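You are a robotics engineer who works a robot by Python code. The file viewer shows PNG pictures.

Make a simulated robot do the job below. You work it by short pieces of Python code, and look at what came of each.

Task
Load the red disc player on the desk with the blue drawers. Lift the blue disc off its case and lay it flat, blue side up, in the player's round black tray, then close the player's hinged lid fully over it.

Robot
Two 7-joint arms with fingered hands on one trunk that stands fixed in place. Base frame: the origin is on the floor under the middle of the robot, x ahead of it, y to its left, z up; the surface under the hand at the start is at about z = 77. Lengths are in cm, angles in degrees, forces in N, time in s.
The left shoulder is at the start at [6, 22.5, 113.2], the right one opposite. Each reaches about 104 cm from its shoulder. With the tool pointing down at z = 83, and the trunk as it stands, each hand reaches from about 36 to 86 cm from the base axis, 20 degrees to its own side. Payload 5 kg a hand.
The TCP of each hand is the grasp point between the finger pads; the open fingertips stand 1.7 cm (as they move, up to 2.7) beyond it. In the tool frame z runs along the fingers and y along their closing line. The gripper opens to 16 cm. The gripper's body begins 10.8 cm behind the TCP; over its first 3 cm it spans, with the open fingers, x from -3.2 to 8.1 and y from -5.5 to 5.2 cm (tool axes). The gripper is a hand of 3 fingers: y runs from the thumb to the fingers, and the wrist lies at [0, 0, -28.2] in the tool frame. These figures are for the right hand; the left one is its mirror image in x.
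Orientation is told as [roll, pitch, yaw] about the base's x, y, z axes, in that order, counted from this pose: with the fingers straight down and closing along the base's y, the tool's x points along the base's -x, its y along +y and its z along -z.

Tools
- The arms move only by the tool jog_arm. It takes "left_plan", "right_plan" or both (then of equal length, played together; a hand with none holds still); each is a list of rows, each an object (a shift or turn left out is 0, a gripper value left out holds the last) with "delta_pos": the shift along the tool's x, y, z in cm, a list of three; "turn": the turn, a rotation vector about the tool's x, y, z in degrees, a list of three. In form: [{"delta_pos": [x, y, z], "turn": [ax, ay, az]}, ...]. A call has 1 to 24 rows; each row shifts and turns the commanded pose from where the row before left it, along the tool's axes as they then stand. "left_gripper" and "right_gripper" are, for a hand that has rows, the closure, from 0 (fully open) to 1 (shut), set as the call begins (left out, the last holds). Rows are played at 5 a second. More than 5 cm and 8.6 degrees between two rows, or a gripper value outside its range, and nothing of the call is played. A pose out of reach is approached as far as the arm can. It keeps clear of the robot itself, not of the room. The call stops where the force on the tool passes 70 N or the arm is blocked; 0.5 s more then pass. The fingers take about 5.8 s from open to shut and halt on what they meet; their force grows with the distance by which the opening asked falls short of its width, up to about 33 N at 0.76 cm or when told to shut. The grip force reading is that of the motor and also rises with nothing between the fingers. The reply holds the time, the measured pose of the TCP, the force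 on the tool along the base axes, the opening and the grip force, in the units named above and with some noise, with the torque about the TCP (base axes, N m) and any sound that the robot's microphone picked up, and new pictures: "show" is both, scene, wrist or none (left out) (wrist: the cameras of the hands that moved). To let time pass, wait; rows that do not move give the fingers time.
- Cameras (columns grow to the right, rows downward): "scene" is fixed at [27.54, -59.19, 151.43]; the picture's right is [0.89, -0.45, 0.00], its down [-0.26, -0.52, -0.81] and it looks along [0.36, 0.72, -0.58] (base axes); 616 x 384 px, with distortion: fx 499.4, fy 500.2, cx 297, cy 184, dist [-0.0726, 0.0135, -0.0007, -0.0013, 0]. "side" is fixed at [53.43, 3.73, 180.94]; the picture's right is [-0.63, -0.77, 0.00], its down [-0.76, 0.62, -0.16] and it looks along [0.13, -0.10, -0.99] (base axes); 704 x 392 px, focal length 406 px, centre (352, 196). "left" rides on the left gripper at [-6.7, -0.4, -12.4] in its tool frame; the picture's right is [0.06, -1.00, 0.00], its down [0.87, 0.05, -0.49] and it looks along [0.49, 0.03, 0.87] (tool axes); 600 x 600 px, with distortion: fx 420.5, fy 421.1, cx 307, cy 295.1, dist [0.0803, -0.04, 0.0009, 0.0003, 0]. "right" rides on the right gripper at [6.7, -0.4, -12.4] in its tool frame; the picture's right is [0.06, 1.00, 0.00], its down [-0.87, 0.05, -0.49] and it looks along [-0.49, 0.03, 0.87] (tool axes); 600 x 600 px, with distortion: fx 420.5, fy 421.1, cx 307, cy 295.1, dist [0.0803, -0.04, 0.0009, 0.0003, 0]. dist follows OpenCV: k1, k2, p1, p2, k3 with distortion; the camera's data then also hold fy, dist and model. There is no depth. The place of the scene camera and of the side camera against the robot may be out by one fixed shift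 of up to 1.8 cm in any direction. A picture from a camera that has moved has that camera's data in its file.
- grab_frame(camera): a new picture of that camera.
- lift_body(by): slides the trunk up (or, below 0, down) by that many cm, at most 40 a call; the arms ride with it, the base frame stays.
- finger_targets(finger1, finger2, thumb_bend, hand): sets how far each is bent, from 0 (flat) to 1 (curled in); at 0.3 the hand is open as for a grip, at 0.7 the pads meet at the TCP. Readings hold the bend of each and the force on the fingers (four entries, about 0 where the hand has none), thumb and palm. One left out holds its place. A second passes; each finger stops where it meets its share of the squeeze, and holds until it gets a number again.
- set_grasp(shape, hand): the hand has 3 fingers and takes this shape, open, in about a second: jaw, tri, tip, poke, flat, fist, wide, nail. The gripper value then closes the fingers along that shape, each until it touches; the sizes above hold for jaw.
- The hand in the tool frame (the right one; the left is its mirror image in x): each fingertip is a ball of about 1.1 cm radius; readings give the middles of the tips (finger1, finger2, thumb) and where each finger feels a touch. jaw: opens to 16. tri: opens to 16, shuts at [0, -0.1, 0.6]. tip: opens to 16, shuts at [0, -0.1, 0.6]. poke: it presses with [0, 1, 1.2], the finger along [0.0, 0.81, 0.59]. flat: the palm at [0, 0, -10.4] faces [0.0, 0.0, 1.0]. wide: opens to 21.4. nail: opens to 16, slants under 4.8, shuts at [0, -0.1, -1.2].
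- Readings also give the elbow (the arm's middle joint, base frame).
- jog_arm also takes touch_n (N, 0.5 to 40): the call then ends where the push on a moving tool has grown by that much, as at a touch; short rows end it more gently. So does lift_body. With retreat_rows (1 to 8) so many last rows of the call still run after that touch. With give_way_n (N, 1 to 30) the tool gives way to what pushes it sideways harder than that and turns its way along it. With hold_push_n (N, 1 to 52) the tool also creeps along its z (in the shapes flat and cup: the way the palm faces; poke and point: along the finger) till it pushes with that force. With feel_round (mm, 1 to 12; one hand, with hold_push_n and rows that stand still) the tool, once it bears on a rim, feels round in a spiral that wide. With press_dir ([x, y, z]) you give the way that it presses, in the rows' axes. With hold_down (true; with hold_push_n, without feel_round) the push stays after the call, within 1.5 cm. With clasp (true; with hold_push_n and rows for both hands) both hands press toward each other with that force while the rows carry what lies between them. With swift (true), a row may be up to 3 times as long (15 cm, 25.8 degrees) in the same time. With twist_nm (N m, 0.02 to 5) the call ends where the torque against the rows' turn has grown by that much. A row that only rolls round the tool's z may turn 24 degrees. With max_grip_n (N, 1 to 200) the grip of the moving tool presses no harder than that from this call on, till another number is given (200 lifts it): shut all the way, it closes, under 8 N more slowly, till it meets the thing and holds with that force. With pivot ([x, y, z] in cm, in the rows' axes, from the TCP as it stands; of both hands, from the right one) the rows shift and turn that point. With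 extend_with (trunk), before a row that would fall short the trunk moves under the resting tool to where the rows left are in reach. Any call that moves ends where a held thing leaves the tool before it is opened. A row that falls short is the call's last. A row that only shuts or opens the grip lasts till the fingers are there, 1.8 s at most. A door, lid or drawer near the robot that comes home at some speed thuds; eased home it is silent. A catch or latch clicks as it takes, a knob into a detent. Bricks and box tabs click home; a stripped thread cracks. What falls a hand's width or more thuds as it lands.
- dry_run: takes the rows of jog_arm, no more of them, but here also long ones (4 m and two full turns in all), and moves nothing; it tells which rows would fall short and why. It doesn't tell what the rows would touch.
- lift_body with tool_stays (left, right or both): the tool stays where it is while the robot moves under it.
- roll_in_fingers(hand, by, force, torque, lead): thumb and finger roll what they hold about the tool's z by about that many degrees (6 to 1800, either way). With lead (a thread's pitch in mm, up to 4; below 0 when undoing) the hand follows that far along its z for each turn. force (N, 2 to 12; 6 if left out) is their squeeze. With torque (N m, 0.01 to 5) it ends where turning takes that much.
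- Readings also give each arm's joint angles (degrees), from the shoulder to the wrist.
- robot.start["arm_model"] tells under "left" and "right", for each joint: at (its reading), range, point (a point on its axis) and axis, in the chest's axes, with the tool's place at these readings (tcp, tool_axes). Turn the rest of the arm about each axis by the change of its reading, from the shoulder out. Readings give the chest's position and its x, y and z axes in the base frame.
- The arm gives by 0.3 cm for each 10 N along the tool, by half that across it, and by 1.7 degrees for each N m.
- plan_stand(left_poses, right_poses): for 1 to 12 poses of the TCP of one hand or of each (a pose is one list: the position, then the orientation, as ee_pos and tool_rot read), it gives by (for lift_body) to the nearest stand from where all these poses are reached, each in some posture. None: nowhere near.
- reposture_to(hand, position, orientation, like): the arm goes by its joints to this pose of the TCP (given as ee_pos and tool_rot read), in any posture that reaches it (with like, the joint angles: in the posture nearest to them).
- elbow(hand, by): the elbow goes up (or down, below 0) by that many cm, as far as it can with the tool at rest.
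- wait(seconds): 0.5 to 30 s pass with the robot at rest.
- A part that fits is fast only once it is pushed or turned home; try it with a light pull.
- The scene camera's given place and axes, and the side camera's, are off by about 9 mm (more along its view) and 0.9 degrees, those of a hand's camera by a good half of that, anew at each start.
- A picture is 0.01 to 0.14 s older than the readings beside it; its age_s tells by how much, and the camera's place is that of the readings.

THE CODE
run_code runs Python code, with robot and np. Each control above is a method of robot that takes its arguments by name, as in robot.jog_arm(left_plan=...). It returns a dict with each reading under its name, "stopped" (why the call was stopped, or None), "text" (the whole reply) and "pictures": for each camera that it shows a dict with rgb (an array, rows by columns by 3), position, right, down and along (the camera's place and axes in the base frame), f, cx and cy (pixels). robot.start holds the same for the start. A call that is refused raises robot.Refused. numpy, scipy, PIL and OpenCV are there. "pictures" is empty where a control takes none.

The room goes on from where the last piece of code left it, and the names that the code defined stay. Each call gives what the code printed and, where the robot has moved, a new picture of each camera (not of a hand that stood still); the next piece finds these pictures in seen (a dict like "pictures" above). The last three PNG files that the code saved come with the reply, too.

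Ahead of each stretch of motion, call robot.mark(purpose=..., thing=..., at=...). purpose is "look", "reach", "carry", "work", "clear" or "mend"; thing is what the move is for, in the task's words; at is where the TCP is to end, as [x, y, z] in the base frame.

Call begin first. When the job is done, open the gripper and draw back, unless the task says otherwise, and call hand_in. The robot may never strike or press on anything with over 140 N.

Request:
begin()

```text
The code runs in /workdir/runs/start0.
time: 0.0
left_ee_pos: [54.36, 22.15, 115.65]
left_tool_rot: [0.1, 0.0, 0.1]
left_force: [0.5, -0.3, 0.3]
left_torque: [-0.02, 0.0, -0.01]
left_finger_gap: 15.99
left_grip_force: 0.1
left_shape: jaw
left_bend: [0.3, 0.3, 0.3]
left_finger forces: [0.1, 0.1, 0.0, 0.0, 0.0, 0.0]
left_fingertips: [[-1.41, 9.13, 0.61], [1.51, 9.16, 0.61], [-0.07, -9.21, 0.47]]
left_joint angles: [-16.2, 16.4, -4.5, 94.3, -45.1, 88.7, 81.8]
left_elbow: [20.41, 31.36, 149.79]
right_ee_pos: [59.0, -32.39, 120.18]
right_tool_rot: [0.0, 0.1, 0.0]
right_force: [0.2, -0.1, 0.2]
right_torque: [0.03, 0.02, 0.01]
right_finger_gap: 15.97
right_grip_force: 0.2
right_shape: jaw
right_bend: [0.3, 0.3, 0.3]
right_finger forces: [0.0, 0.0, 0.0, 0.1, 0.0, 0.0]
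right_fingertips: [[1.49, 8.97, 0.8], [-1.46, 9.0, 0.73], [0.05, -9.18, 0.46]]
right_joint angles: [-1.6, 20.1, 1.9, 76.2, -52.9, 103.0, -116.8]
right_elbow: [23.27, -34.32, 147.64]
trunk travel left (down, up): [-52.0, 7.0]
chest position: [-0.02, -0.05, 113.28]
chest axes: [[1.0, 0.0, -0.0001], [0.0, 1.0, 0.0], [0.0001, 0.0, 1.0]]
at 0 s; pictures: scene, right, left, side
```

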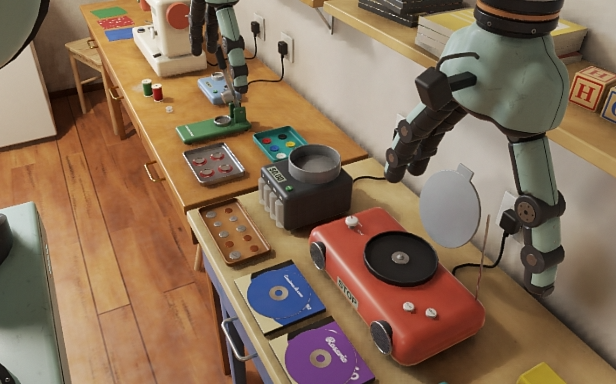

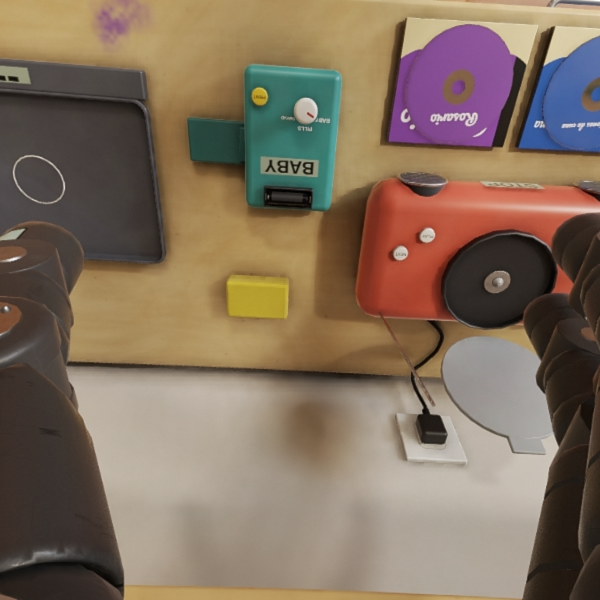

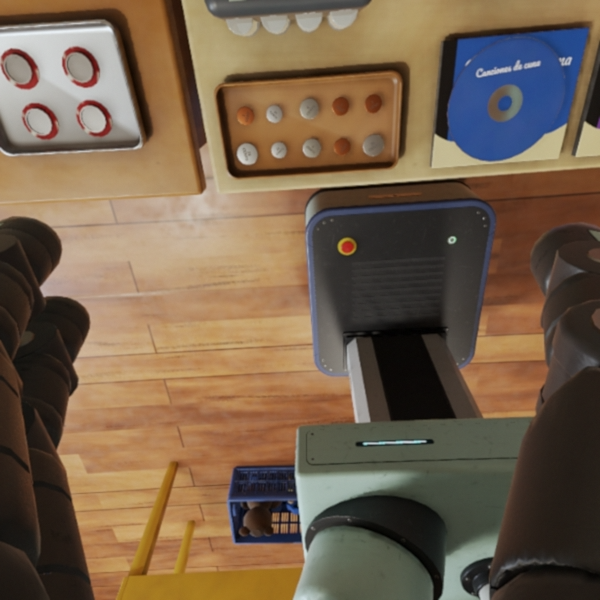

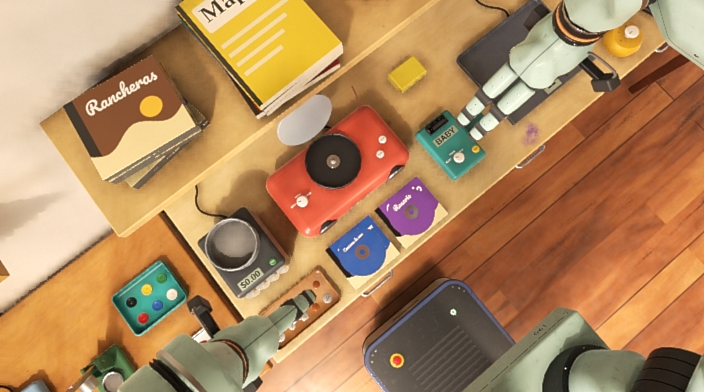

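```python
import cv2, pickle
from PIL import Image
S=robot.start
print(S.keys())
P=S['pictures']
for k,v in P.items():
    print(k,{a:(b if a!='rgb' else b.shape) for a,b in v.items()})
print(S['arm_model'])
def crop(p,box,s,name):
    im=Image.fromarray(p['rgb']).crop(box)
    im=im.resize((im.width*s,im.height*s),Image.BICUBIC); im.save(name)
crop(P['scene'],(210,140,510,384),4,'a.png')
crop(P['side'],(250,80,470,300),5,'b.png')
crop(P['left'],(400,0,600,200),5,'c.png')
```

```text
dict_keys(['stopped', 'text', 'time', 'left_ee_pos', 'left_tool_rot', 'left_force', 'left_torque', 'left_finger_gap', 'left_grip_force', 'left_shape', 'left_bend', 'left_finger forces', 'left_fingertips', 'left_joint angles', 'left_elbow', 'right_ee_pos', 'right_tool_rot', 'right_force', 'right_torque', 'right_finger_gap', 'right_grip_force', 'right_shape', 'right_bend', 'right_finger forces', 'right_fingertips', 'right_joint angles', 'right_elbow', 'trunk travel left (down, up)', 'chest position', 'chest axes', 'pictures', 'arm_model'])
scene {'position': array([ 27.54, -59.19, 151.43]), 'right': array([ 0.8935, -0.449 ,  0.    ]), 'down': array([-0.2625, -0.5224, -0.8113]), 'along': array([ 0.3643,  0.7249, -0.5847]), 'f': 499.4, 'cx': 297.0, 'cy': 184.0, 'fy': 500.2, 'dist': array([-0.0726,  0.0135, -0.0007, -0.0013,  0.    ]), 'model': 'radial', 'age_s': 0.047, 'rgb': (384, 616, 3)}
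right {'position': array([ 52.16, -32.82, 132.7 ]), 'right': array([-0.0633,  0.998 ,  0.0014]), 'down': array([0.8698, 0.0545, 0.4903]), 'along': array([ 0.4893,  0.0323, -0.8715]), 'f': 420.5, 'cx': 307.0, 'cy': 295.1, 'fy': 421.1, 'dist': array([ 0.0803, -0.04  ,  0.0009,  0.0003,  0.    ]), 'model': 'radial', 'age_s': 0.029, 'rgb': (600, 600, 3)}
left {'position': array([ 60.91,  21.65, 128.24]), 'right': array([-6.100e-02, -9.982e-01,  1.000e-04]), 'down': array([-0.8687,  0.0532,  0.4924]), 'along': array([-0.4915,  0.03  , -0.8704]), 'f': 420.5, 'cx': 307.0, 'cy': 295.1, 'fy': 421.1, 'dist': array([ 0.0803, -0.04  ,  0.0009,  0.0003,  0.    ]), 'model': 'radial', 'age_s': 0.046, 'rgb': (600, 600, 3)}
side {'position': array([ 53.43,   3.73, 180.94]), 'right': array([-0.6333, -0.7739,  0.    ]), 'down': array([-0.7637,  0.6249, -0.1622]), 'along': array([ 0.1255, -0.1027, -0.9868]), 'f': 405.8, 'cx': 352.0, 'cy': 196.0, 'age_s': 0.026, 'rgb': (392, 704, 3)}
{'left': {'at': [-16.19, 16.4, -4.47, 94.3, -45.11, 88.67, 81.8], 'range': [[-129.0, 129.0], [-84.0, 118.0], [-147.0, 147.0], [2.0, 147.0], [-164.0, 164.0], [-164.0, 164.0], [-172.0, 172.0]], 'point': [[5.99, 16.63, -16.03], [5.99, 22.48, 0.01], [9.26, 25.56, 11.19], [20.53, 31.65, 36.52], [32.23, 29.22, 37.04], [54.27, 22.13, 30.61], [54.27, 22.13, 23.61]], 'axis': [[-0.0001, 0.3429, 0.9394], [0.2789, 0.9021, -0.3293], [-0.271, -0.255, -0.9282], [0.2063, 0.9265, -0.3148], [-0.9173, 0.2952, 0.2675], [-0.1237, 0.8571, 0.5001], [-0.0001, 0.0, 1.0]], 'slides': [False, False, False, False, False, False, False], 'tcp': [54.27, 22.13, 2.44], 'tool_axes': [[-1.0, -0.0001, -0.0001], [-0.0001, 1.0, 0.0], [0.0001, 0.0, -1.0]]}, 'right': {'at': [-1.58, 20.07, 1.92, 76.17, -52.91, 103.01, -116.78], 'range': [[-129.0, 129.0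], [-84.0, 118.0], [-147.0, 147.0], [2.0, 147.0], [-164.0, 164.0], [-164.0, 164.0], [-172.0, 172.0]], 'point': [[5.99, -16.62, -16.03], [5.99, -22.48, 0.01], [10.12, -26.25, 10.68], [23.41, -34.38, 34.41], [35.05, -34.67, 37.12], [58.9, -32.43, 35.16], [58.9, -32.42, 28.16]], 'axis': [[0.0001, 0.3429, -0.9394], [-0.0277, 0.939, 0.3428], [0.3429, -0.3132, 0.8857], [-0.0591, 0.9337, 0.353], [0.9923, 0.0935, -0.0813], [0.3903, 0.7731, -0.5001], [0.0001, 0.0001, -1.0]], 'slides': [False, False, False, False, False, False, False], 'tcp': [58.9, -32.42, 6.99], 'tool_axes': [[-1.0, 0.0001, -0.0001], [0.0001, 1.0, 0.0001], [0.0001, 0.0001, -1.0]]}}
at 0 s; pictures: a.png, b.png, c.png
```

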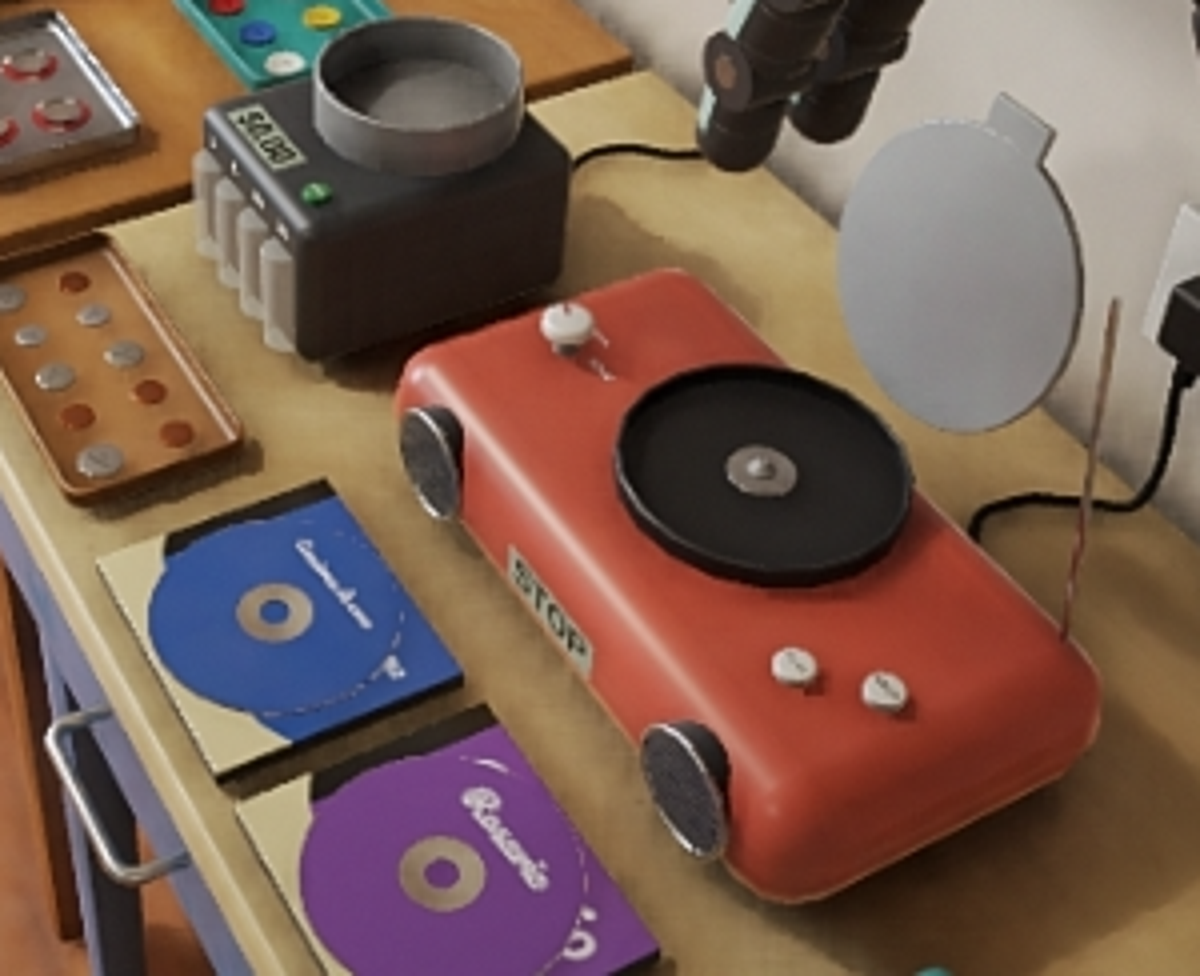

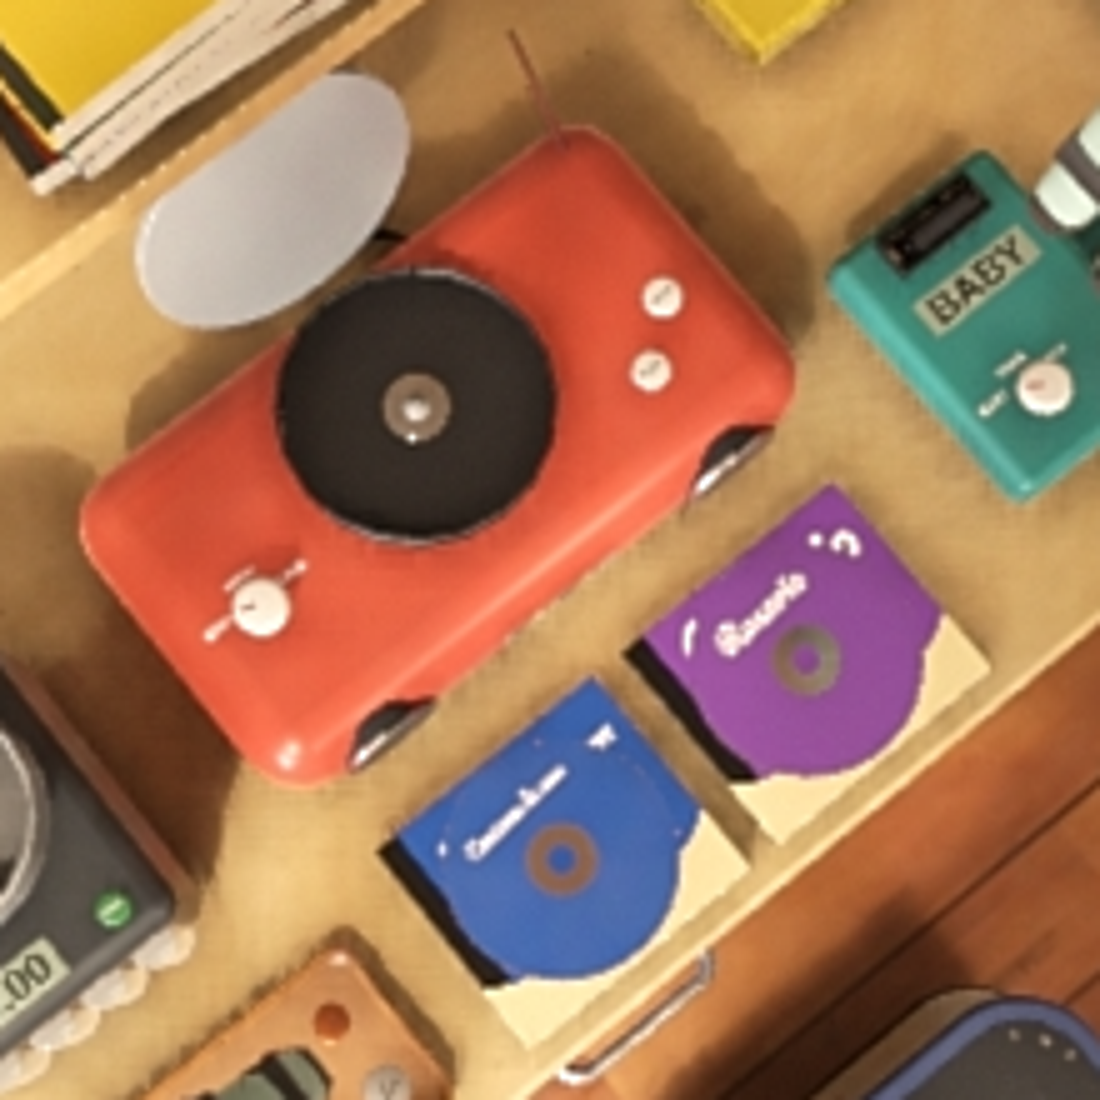

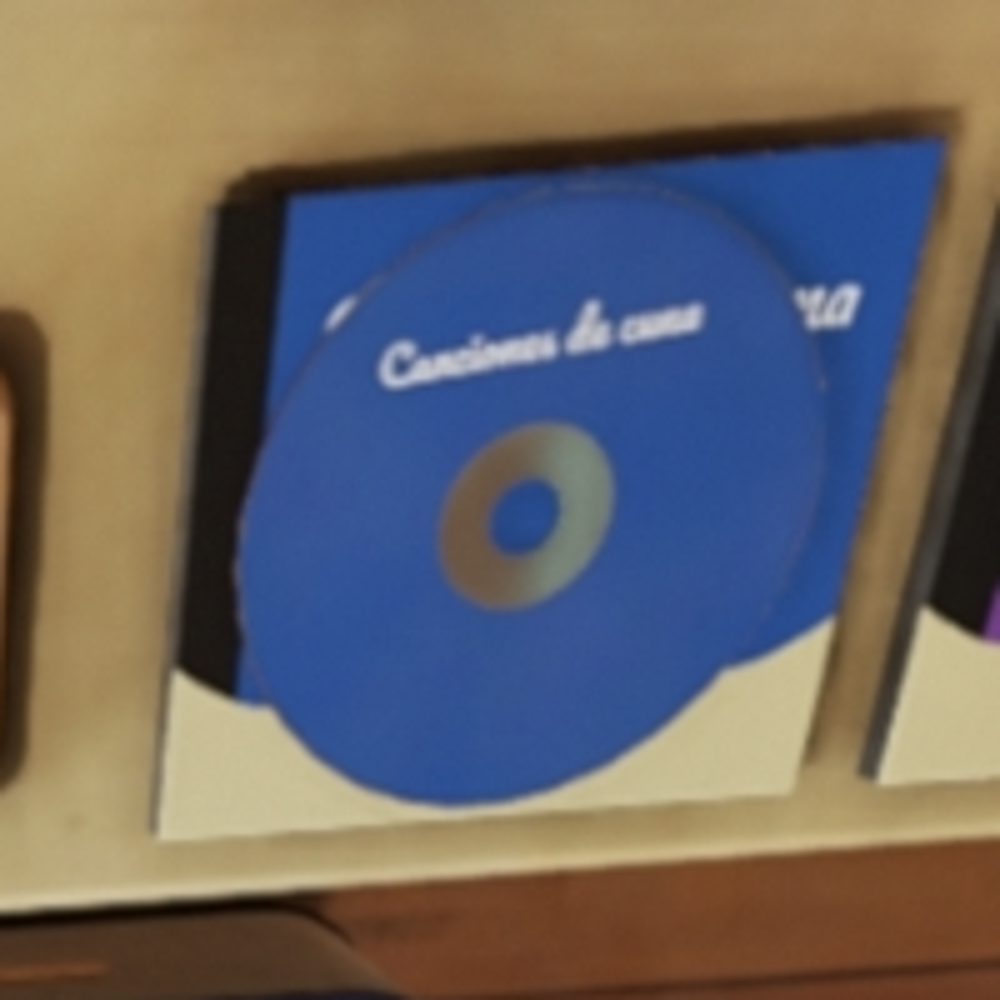

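```python
def avg(cam,n=6):
    ps=[]
    for i in range(n):
        r=robot.grab_frame(camera=cam)
        ps.append(r['pictures'][cam])
    p=dict(ps[-1]); p['rgb']=np.mean([q['rgb'].astype(float) for q in ps],0).round().astype(np.uint8)
    for k in ['position','right','down','along']:
        p[k]=np.mean([q[k] for q in ps],0)
    return p
A={c:avg(c) for c in ['scene','side','left','right']}
for k,v in A.items():
    print(k,v['position'],v['along'])
def crop(p,box,s,name,g=1.0):
    a=(255*(p['rgb']/255.)**g).astype(np.uint8)
    im=Image.fromarray(a).crop(box)
    im=im.resize((im.width*s,im.height*s),Image.BICUBIC); im.save(name)
crop(A['right'],(340,160,600,480),4,'a.png',0.7)
crop(A['right'],(380,0,600,200),5,'b.png',0.8)
crop(A['scene'],(350,150,510,310),7,'c.png',0.7)
```

```text
scene [ 27.54 -59.19 151.43] [ 0.3643  0.7249 -0.5847]
side [ 53.43   3.73 180.94] [ 0.1255 -0.1027 -0.9868]
left [ 60.91  21.65 128.24] [-0.4915  0.03   -0.8704]
right [ 52.16 -32.82 132.7 ] [ 0.4893  0.0323 -0.8715]
at 0 s; pictures: a.png, b.png, c.png
```

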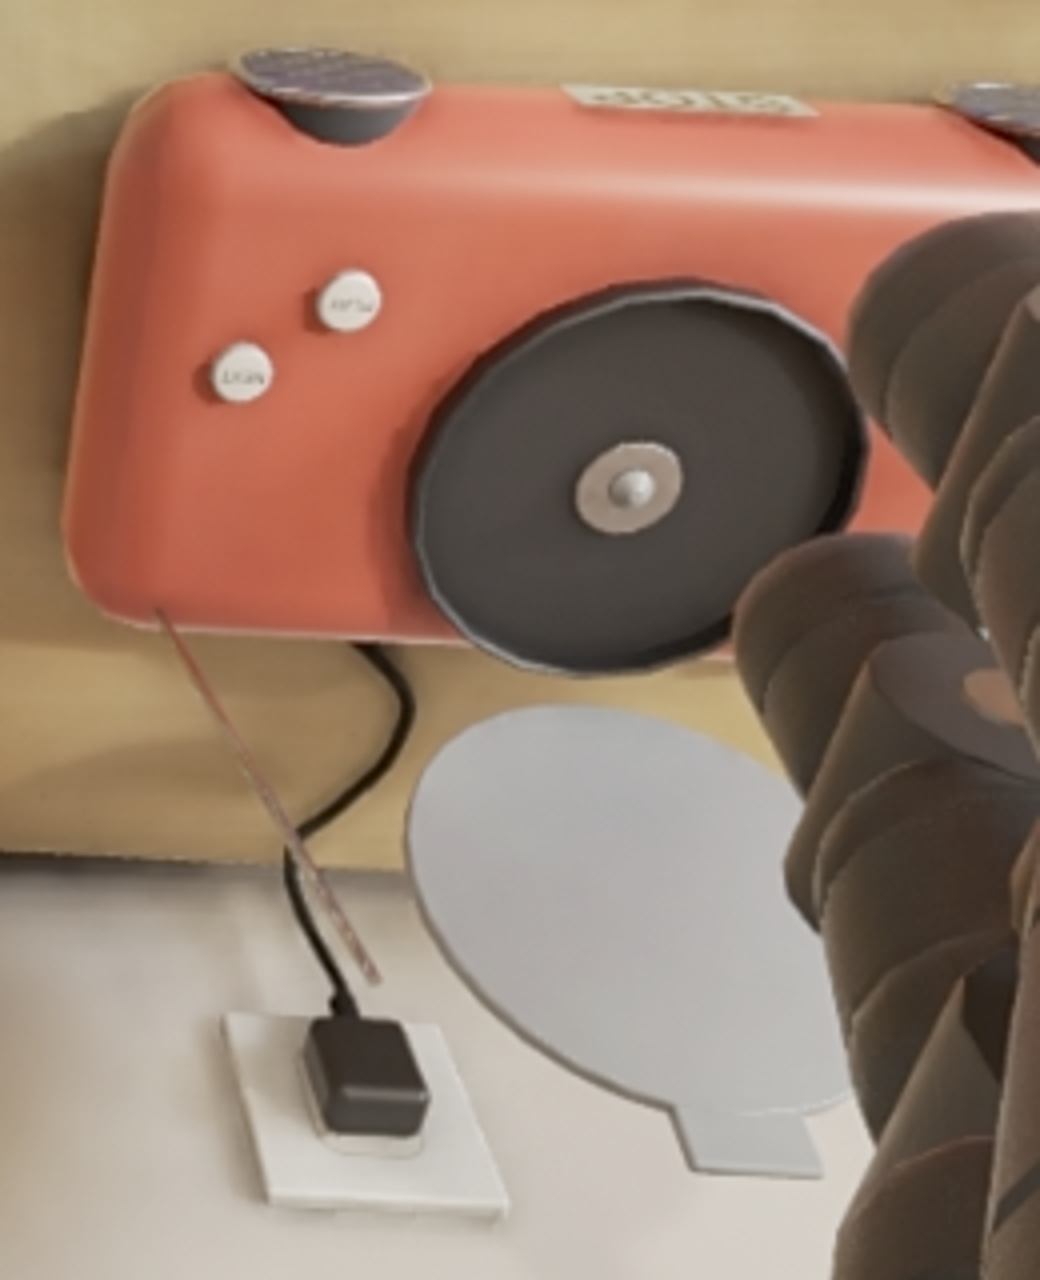

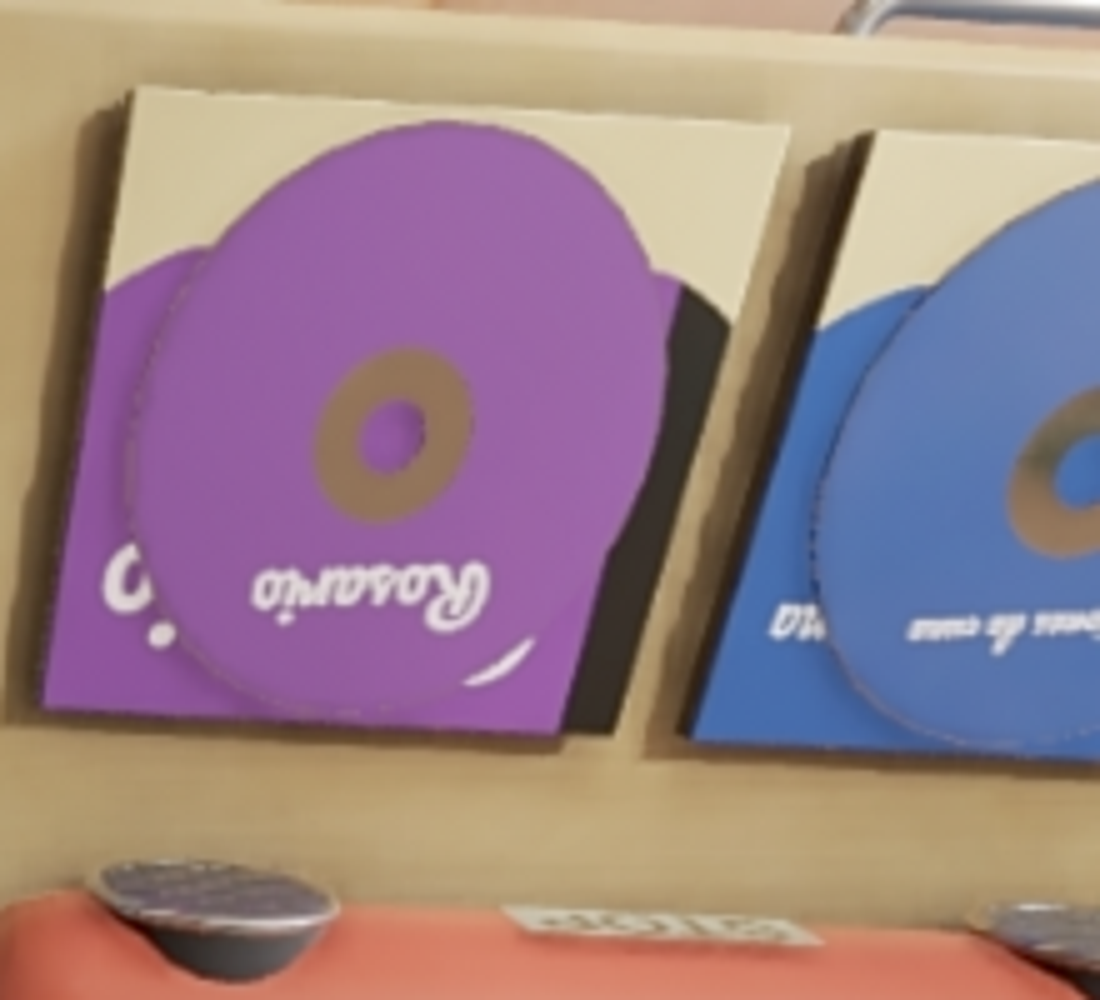

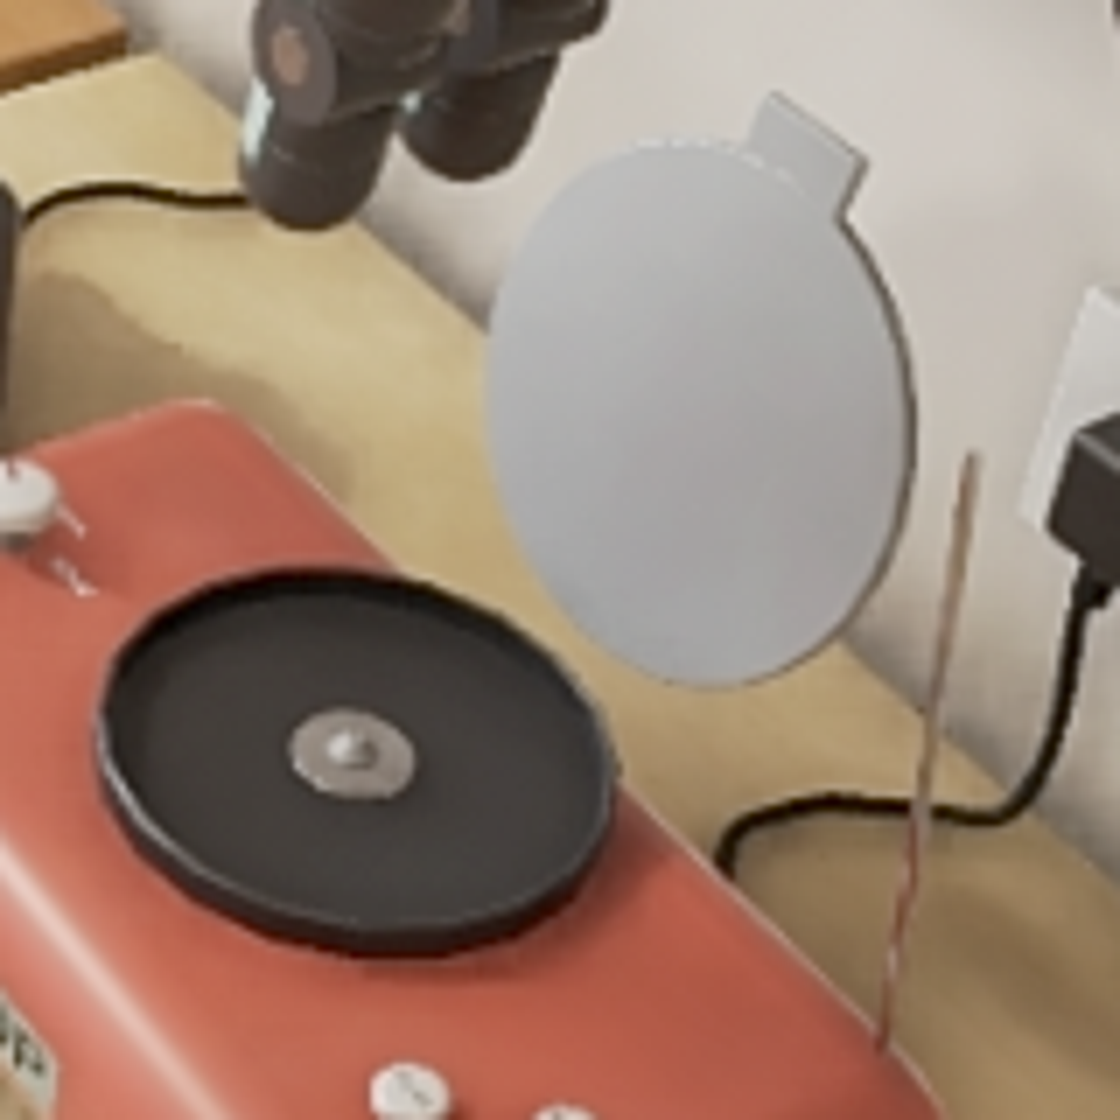

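```python
from scipy.spatial.transform import Rotation as Rot
from scipy.optimize import least_squares
np.set_printoptions(precision=2,suppress=True,linewidth=150)
def Kd(p):
    K=np.array([[p['f'],0,p['cx']],[0,p.get('fy',p['f']),p['cy']],[0,0,1.]])
    return K,np.array(p.get('dist',np.zeros(5)),float)
def camRT(p,c=None):
    R=np.array([p['right'],p['down'],p['along']]).T
    u,_,vt=np.linalg.svd(R);R=u@vt
    t=np.array(p['position'],float)
    if c is not None:
        t=t+R@c[:3]; R=R@Rot.from_rotvec(np.radians(c[3:])).as_matrix()
    return R,t
def proj(p,X,c=None):
    R,t=camRT(p,c);K,d=Kd(p)
    Y=(np.atleast_2d(X)-t)@R
    x=Y[:,0]/Y[:,2];y=Y[:,1]/Y[:,2];r2=x*x+y*y
    k=1+d[0]*r2+d[1]*r2*r2
    xd=x*k+2*d[2]*x*y+d[3]*(r2+2*x*x); yd=y*k+d[2]*(r2+2*y*y)+2*d[3]*x*y
    return np.c_[K[0,0]*xd+K[0,2],K[1,1]*yd+K[1,2]]
def ray(p,uv,c=None):
    R,t=camRT(p,c);K,d=Kd(p)
    n=cv2.undistortPoints(np.array(uv,float).reshape(-1,1,2),K,d).reshape(-1,2)
    D=np.c_[n,np.ones(len(n))]@R.T
    return t,D/np.linalg.norm(D,axis=1)[:,None]
def onz(p,uv,z,c=None):
    t,D=ray(p,uv,c); return t+D*((z-t[2])/D[:,2])[:,None]
def cv(b,s,d): return {k:(b[0]+v[0]/s-0.5,b[1]+v[1]/s-0.5) for k,v in d.items()}
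obs={}
obs['scene']=cv((210,140),4,dict(bc=(275,612),pc=(442,873),bnl=(97,560),bfl=(326,479),bfr=(463,674),bnr=(217,778),pnl=(236,803),pfl=(485,705),pfr=(660,952),hub=(761,471),play=(794,663),nxt=(885,690),at=(1115,298),ab=(1064,637),knob=(567,320),grn=(316,190)))
obs['scene'].update(cv((350,150),7,dict(tl=(773,93),tr=(862,162),hub=(352,753),trb=(836,215))))
obs['side']=cv((250,80),5,dict(bc=(562,859),pc=(806,660),bfl=(378,851),bfr=(592,677),bnr=(750,868),bnl=(530,1047),pfl=(622,652),pfr=(832,482),pnr=(990,668),pnl=(778,845),hub=(416,407),play=(651,370),nxt=(662,298),at=(512,32),ab=(563,145),knob=(261,607),grn=(113,911)))
obs['left']=cv((400,0),5,dict(bc=(526,516),bfl=(219,205),bfr=(945,140),bnr=(797,790),bnl=(160,836),pnl=(878,783)))
obs['right']=cv((380,0),5,dict(pc=(393,435),pnr=(137,88),pnl=(790,127),pfl=(614,735),pfr=(43,706),bnr=(876,130),bfr=(692,738)))
obs['right'].update(cv((340,160),4,dict(hub=(629,488),play=(350,299),nxt=(243,372),at=(375,980),ab=(158,610),tl=(822,1173),tr=(696,1167),trb=(675,1105))))
views={k:(A[k],k) for k in A}
def BA(obs,views,extra=None):
    names=sorted({n for o in obs.values() for n in o if sum(n in q for q in obs.values())>1})
    X0=[]
    for n in names:
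        M=np.zeros((3,3));b=np.zeros(3)
        for k,o in obs.items():
            if n in o:
                t,D=ray(views[k][0],[o[n]]);Q=np.eye(3)-np.outer(D[0],D[0]);M+=Q;b+=Q@t
        X0.append(np.linalg.solve(M,b))
    cams=['scene','side','left','right']
    sig={'scene':[1,1,1.3,.6,.6,.6],'side':[1,1,1.3,.6,.6,.6],'left':[.3,.3,.4,.33,.33,.33],'right':[.3,.3,.4,.33,.33,.33]}
    def un(x):
        return {c:x[6*i:6*i+6] for i,c in enumerate(cams)},dict(zip(names,x[24:].reshape(-1,3)))
    def res(x):
        C,X=un(x);r=[]
        for k,o in obs.items():
            ns=[n for n in o if n in X]
            r+=list(((proj(views[k][0],[X[n] for n in ns],C[views[k][1]])-np.array([o[n] for n in ns]))/0.5).ravel())
        for c in cams: r+=list(C[c]/sig[c])
        zs=[X[n][2] for n in ['bnl','bfl','bfr','bnr','pnl','pfl','pfr','pnr']]
        r+=list((np.array(zs)-np.mean(zs))/0.03)
        if extra: r+=extra(C,X)
        return np.array(r)
    s=least_squares(res,np.r_[np.zeros(24),np.ravel(X0)],loss='soft_l1')
    C,X=un(s.x)
    cov=np.linalg.inv(s.jac.T@s.jac);sd=np.sqrt(np.diag(cov))[24:].reshape(-1,3)
    for c in C: print(c,C[c])
    for i,n in enumerate(names): print(n,X[n],sd[i],X0[i])
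    print('rms',np.sqrt(np.mean(s.fun**2)),np.abs(s.fun).max())
    return C,X
C,X=BA(obs,views)
```

```text
scene [-0.39  0.17  2.37 -0.47  0.66 -0.06]
side [-0.54  0.24  0.42  0.02 -0.28 -0.36]
left [-0.03  0.06  0.13 -0.08 -0.12  0.  ]
right [-0.15  0.13 -0.09 -0.05 -0.09 -0.04]
ab [ 81.73 -21.27  84.06] [0.44 0.36 0.67] [ 80.66 -21.76  85.85]
at [ 82.14 -18.3  100.75] [0.44 0.33 0.51] [ 81.11 -18.9  102.18]
bc [54.56  0.85 77.54] [0.32 0.3  0.7 ] [54.21  0.65 78.27]
bfl [60.75  7.91 77.29] [0.32 0.32 0.7 ] [60.36  7.65 78.38]
bfr [60.77 -6.23 77.29] [0.33 0.3  0.7 ] [60.46 -6.42 77.98]
bnl [48.34  7.92 77.29] [0.34 0.32 0.7 ] [47.98  7.73 78.07]
bnr [48.28 -6.34 77.29] [0.33 0.3  0.7 ] [47.99 -6.51 77.77]
grn [65.48 18.51 87.07] [0.36 0.41 0.68] [64.52 17.52 89.33]
hub [75.9  -7.17 84.45] [0.39 0.32 0.66] [74.89 -7.9  86.28]
knob [72.54  4.72 85.86] [0.37 0.34 0.66] [71.54  3.9  87.94]
nxt [ 72.67 -20.06  84.43] [0.37 0.34 0.64] [ 71.76 -20.55  86.14]
pc [ 54.57 -15.28  77.55] [0.32 0.32 0.71] [ 54.01 -15.71  78.93]
pfl [60.8  -8.17 77.29] [0.33 0.31 0.7 ] [60.12 -8.79 78.93]
pfr [ 60.83 -22.35  77.28] [0.33 0.35 0.7 ] [ 60.19 -22.76  78.68]
play [ 70.07 -17.28  84.57] [0.35 0.33 0.65] [ 69.25 -17.79  86.26]
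pnl [48.33 -8.13 77.29] [0.33 0.31 0.7 ] [48.05 -8.29 77.87]
pnr [ 48.33 -22.38  77.28] [0.33 0.34 0.7 ] [ 48.06 -22.63  79.58]
tl [ 88.59  -4.72 100.23] [1.36 1.07 1.22] [ 83.27  -8.91 105.22]
tr [ 88.7   -8.04 100.14] [1.11 0.79 1.01] [ 85.24 -10.44 103.5 ]
trb [87.54 -8.53 99.14] [0.99 0.71 0.95] [ 84.13 -10.93 102.61]
rms 0.423301512131683 1.8250895083232852
at 0 s; pictures: none, as the robot has not moved
```

```python
def rect(p,c,cen,half,ppc=40,g=0.7,u=(0,-1,0),v=(-1,0,0)):
    n=int(2*half*ppc);a=(np.arange(n)-n/2+.5)/ppc
    U,V=np.meshgrid(a,a)
    Q=np.array(cen)+U.reshape(-1,1)*np.array(u)+V.reshape(-1,1)*np.array(v)
    m=proj(p,Q,c).astype(np.float32).reshape(n,n,2)
    im=cv2.remap(p['rgb'],m[...,0],m[...,1],cv2.INTER_CUBIC)
    return (255*(im/255.)**g).astype(np.uint8)
def circ(im,rs,ppc):
    im=im.copy();n=im.shape[0]
    for r in rs:
        for a in np.radians(np.arange(0,360,10)):
            cv2.circle(im,(int(round(n/2+r*ppc*np.cos(a))),int(round(n/2+r*ppc*np.sin(a)))),1,(0,255,0),-1)
    return im
ims=[circ(rect(A[k],C[k],X['bc'],8,35),[6,.75],35) for k in ['scene','side','left','right']]
Image.fromarray(np.vstack([np.hstack(ims[:2]),np.hstack(ims[2:])])).save('a.png')
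ims=[circ(rect(A[k],C[k],X['hub']+[0,0,dz],8,30,0.55),[6.5,.75],30) for dz in (0,0.8) for k in ['scene','side','right']]
Image.fromarray(np.vstack([np.hstack(ims[:3]),np.hstack(ims[3:])])).save('b.png')
im=np.vstack([cv2.resize(A['scene']['rgb'],(1408,878),interpolation=cv2.INTER_CUBIC),cv2.resize(A['side']['rgb'],(1408,784),interpolation=cv2.INTER_CUBIC)])
Image.fromarray(im).save('c.png')
```

```text
at 0 s; pictures: a.png, b.png, c.png
```

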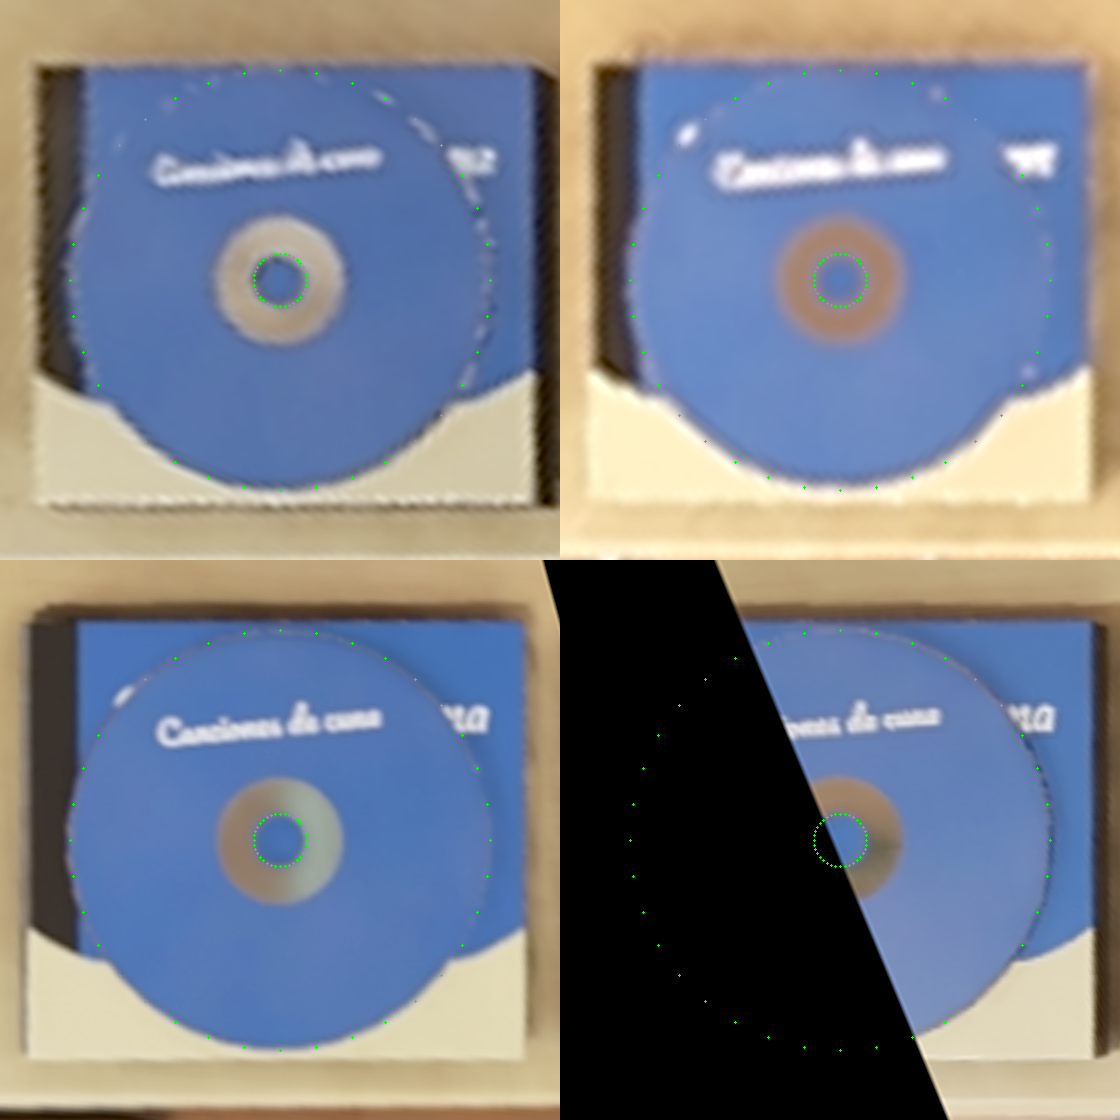

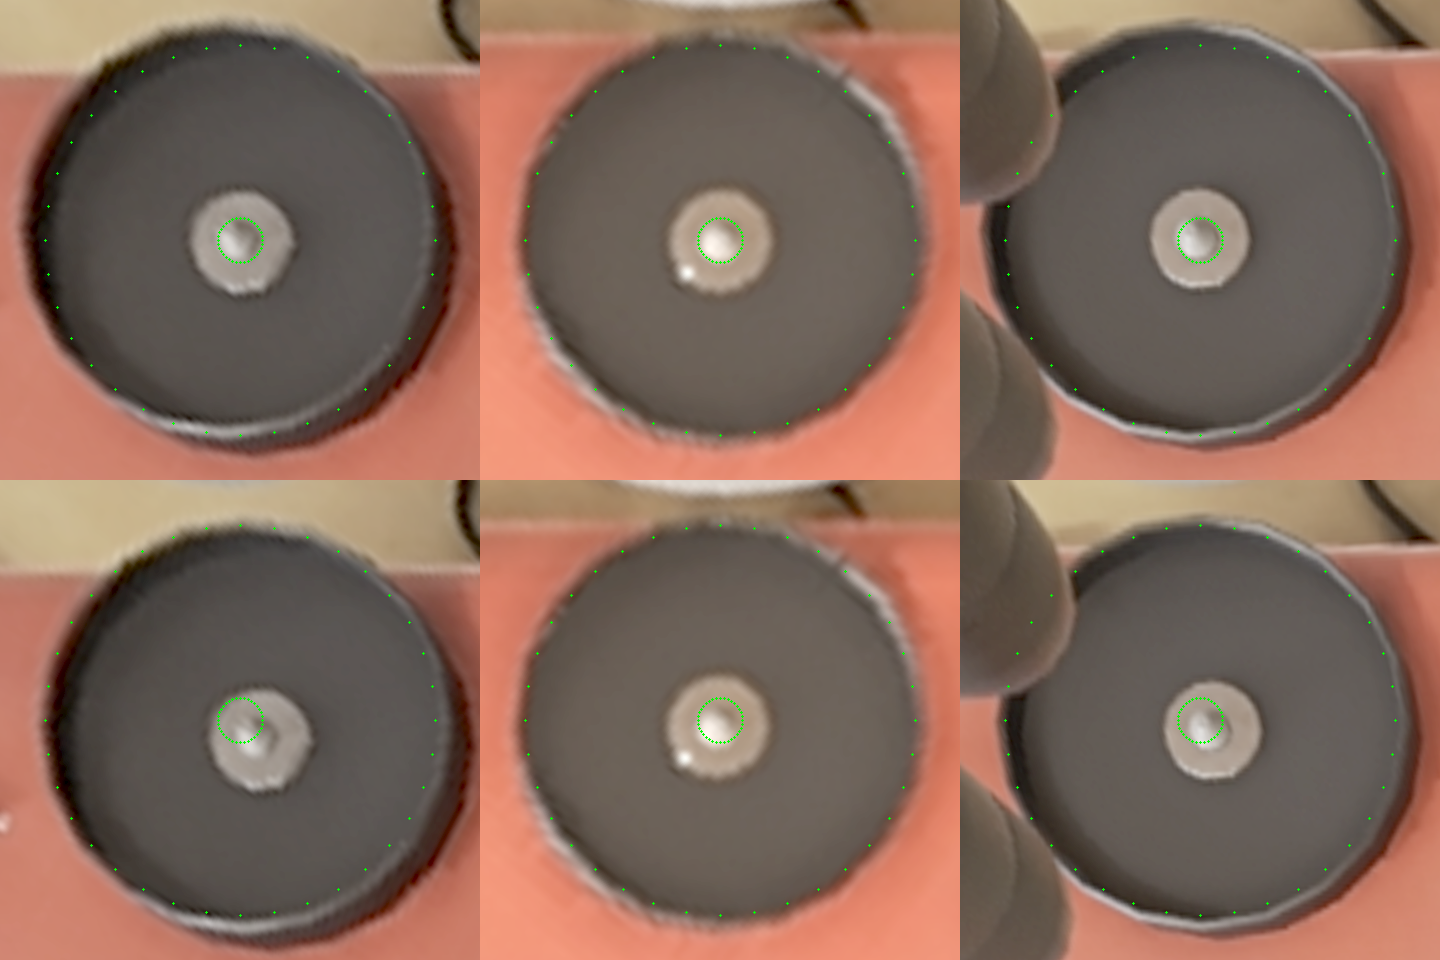

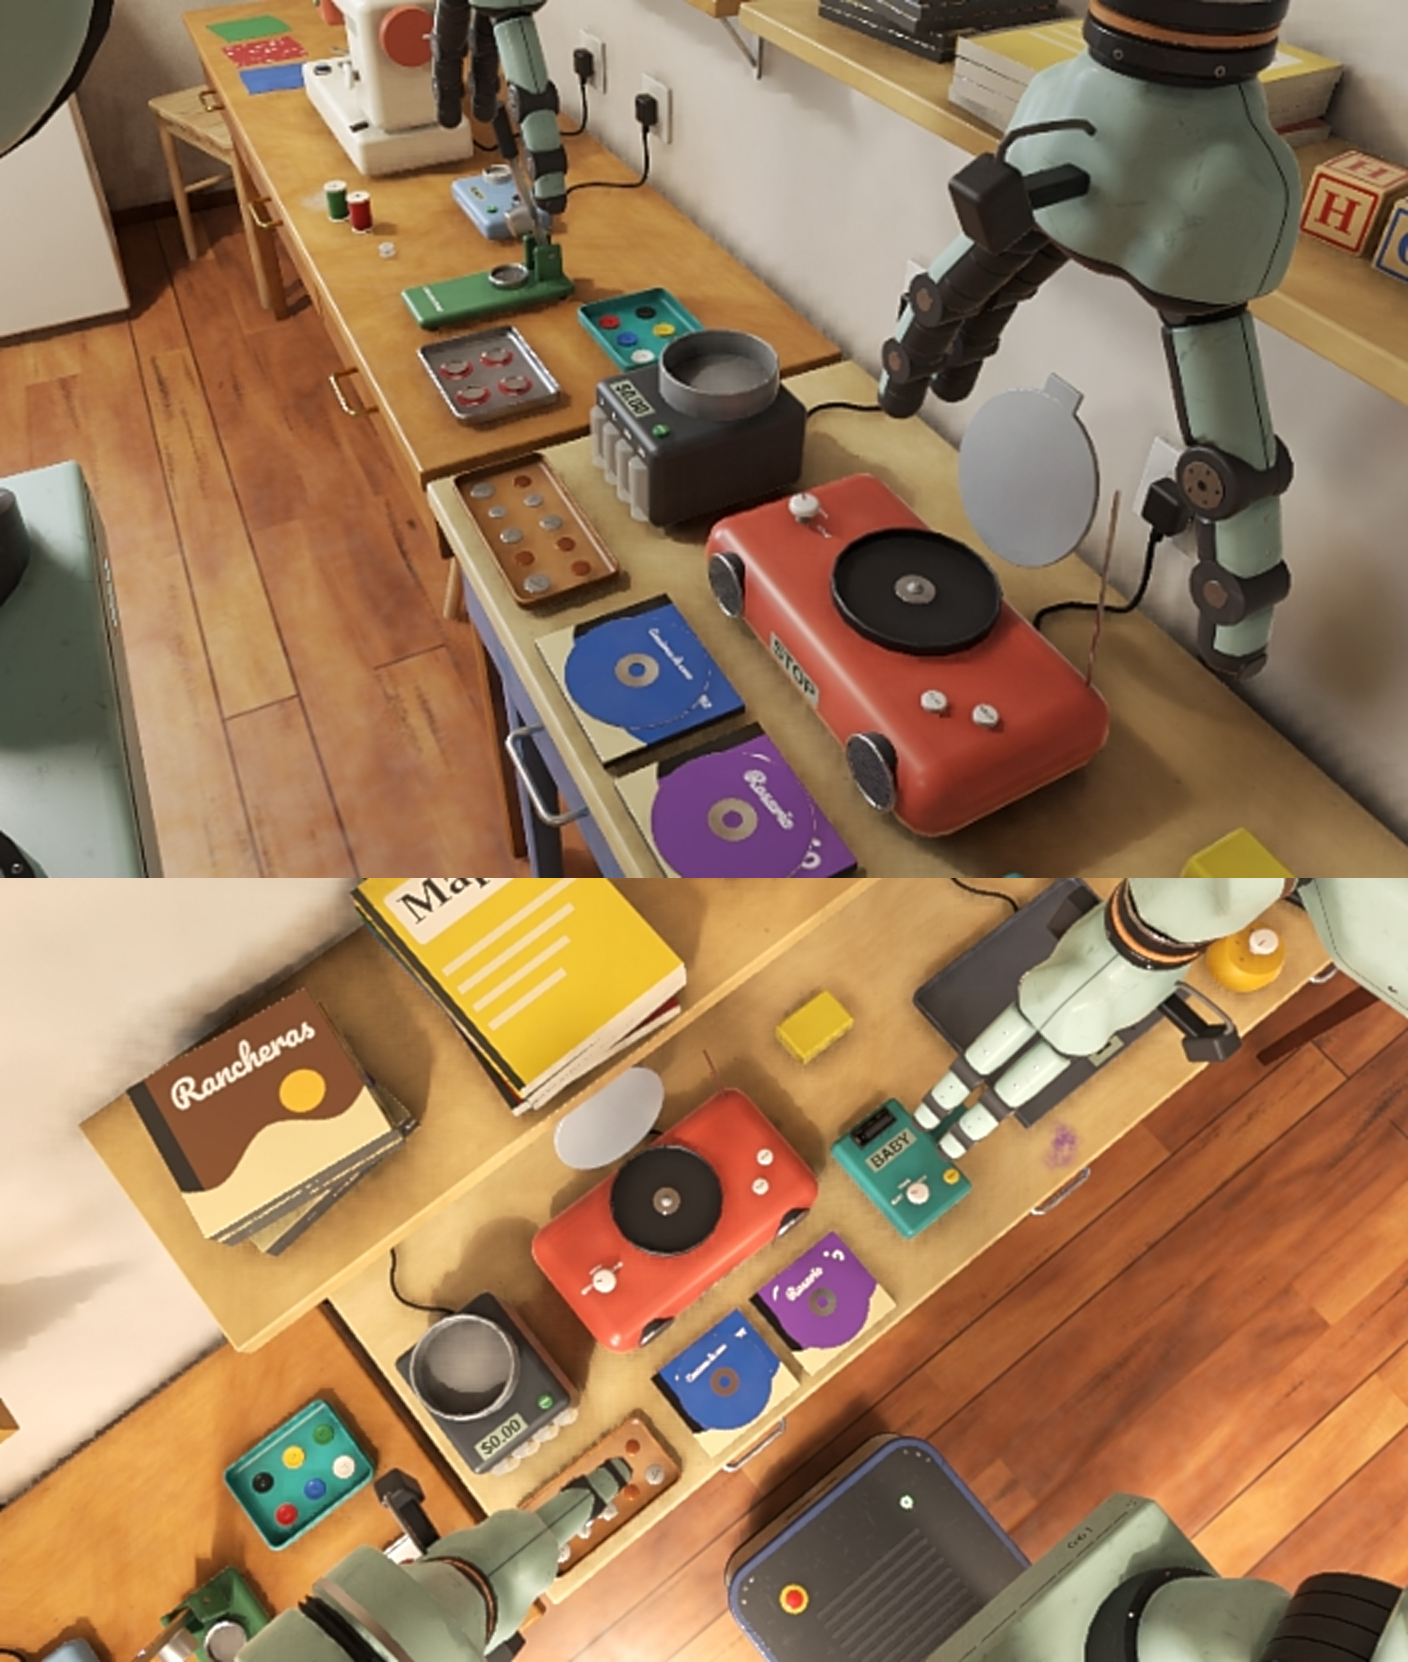

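```python
def tri(l):
    M=np.zeros((3,3));b=np.zeros(3);rs=[]
    for p,c,uv in l:
        t,D=ray(p,[uv],c);Q=np.eye(3)-np.outer(D[0],D[0]);M+=Q;b+=Q@t;rs.append((Q,t))
    x=np.linalg.solve(M,b);return x,[round(float(np.linalg.norm(Q@(x-t))),2) for Q,t in rs]
print(tri([(A['scene'],C['scene'],(324.5,2.5)),(A['side'],C['side'],(118,233))]))
print(tri([(A['scene'],C['scene'],(324,10)),(A['side'],C['side'],(123,237))]))
lid={'scene':[(350+x/7-.5,150+y/7-.5) for x,y in [(680,140),(600,160),(540,215),(500,290),(486,380),(500,490),(540,580),(600,648),(660,682),(720,688),(790,667),(850,610),(893,530),(909,440),(900,340),(870,265)]],
'side':[(250+x/5-.5,80+y/5-.5) for x,y in [(137,255),(150,298),(200,327),(260,317),(320,283),(370,232),(402,175),(409,130),(390,88),(350,72),(150,212)]],
'right':[(340+x/4-.5,160+y/4-.5) for x,y in [(570,705),(490,722),(435,765),(411,840),(430,915),(480,985),(560,1055),(640,1095),(770,1114),(840,1097),(650,715),(730,748),(790,790)]]}
def lidpts(q,n=720):
    a=np.linspace(0,2*np.pi,n);th=np.radians(q[3]);ya=np.radians(q[5])
    u=np.array([-np.cos(th),0,np.sin(th)]);v=np.array([0,1,0.]);Rz=Rot.from_euler('z',ya).as_matrix()
    return q[:3]+q[4]*(np.cos(a)[:,None]*(Rz@u)+np.sin(a)[:,None]*(Rz@v))
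def res(q):
    r=[]
    for k,uv in lid.items():
        m=proj(A[k],lidpts(q,3000),C[k])
        r+=[np.min(np.linalg.norm(m-p,axis=1)) for p in uv]
    return np.array(r)
s=least_squares(res,[85.5,-7,92.5,105,7,0],diff_step=1e-3,x_scale=[1,1,1,5,1,5]);print(s.x,s.fun.round(1))
for z in (115,118,120,122): print(z,onz(A['side'],[(118,233),(270,120),(425,0)],z,C['side']).ravel(), onz(A['right'],[(125,586),(400,593)],z,C['right']).ravel())
print('wall',onz(A['right'],[(100,364),(400,377)],76.3,C['right']))
crop(A['scene'],(300,0,460,100),7,'a.png')
crop(A['scene'],(360,0,616,310),4,'b.png',0.7)
for k in ['left','right']:
    print(robot.plan_stand(**{k+'_poses':[[54.5,.85,79,0,0,0],[75.9,-7.2,86,0,0,0],[75.9,-7.2,92,0,0,0]]})['text'])
```

```text
(array([ 78.5 ,  28.38, 121.23]), [0.11, 0.11])
(array([ 78.39,  28.69, 119.65]), [0.09, 0.09])
[ 85.33  -7.15  92.69 106.15   7.15  -0.2 ] [0.4 0.1 0.1 0.5 0.2 0.1 0.2 0.5 1.  0.8 0.8 0.2 0.4 0.4 0.5 0.3 0.4 0.1 0.2 0.1 0.1 0.1 0.5 0.8 0.7 0.1 0.2 0.4 1.2 1.4 0.5 0.2 0.6 0.1 0.1 0.3 0.
 0.1 0.1 0.7]
115 [ 81.23  30.87 115.    81.03   0.28 115.    81.51 -34.56 115.  ] [ 88.21 -44.45 115.    88.   -23.55 115.  ]
118 [ 79.97  29.65 118.    79.77   0.46 118.    80.23 -32.78 118.  ] [ 82.16 -42.52 118.    81.99 -25.14 118.  ]
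120 [ 79.12  28.84 120.    78.94   0.58 120.    79.38 -31.59 120.  ] [ 78.13 -41.23 120.    77.98 -26.19 120.  ]
122 [ 78.28  28.02 122.    78.1    0.7  122.    78.53 -30.41 122.  ] [ 74.1  -39.95 122.    73.97 -27.25 122.  ]
wall [[ 99.35 -64.59  76.3 ]
 [ 99.14 -13.99  76.3 ]]
by: None
by: 0.0
at 0 s; pictures: scene, side, a.png, b.png
```

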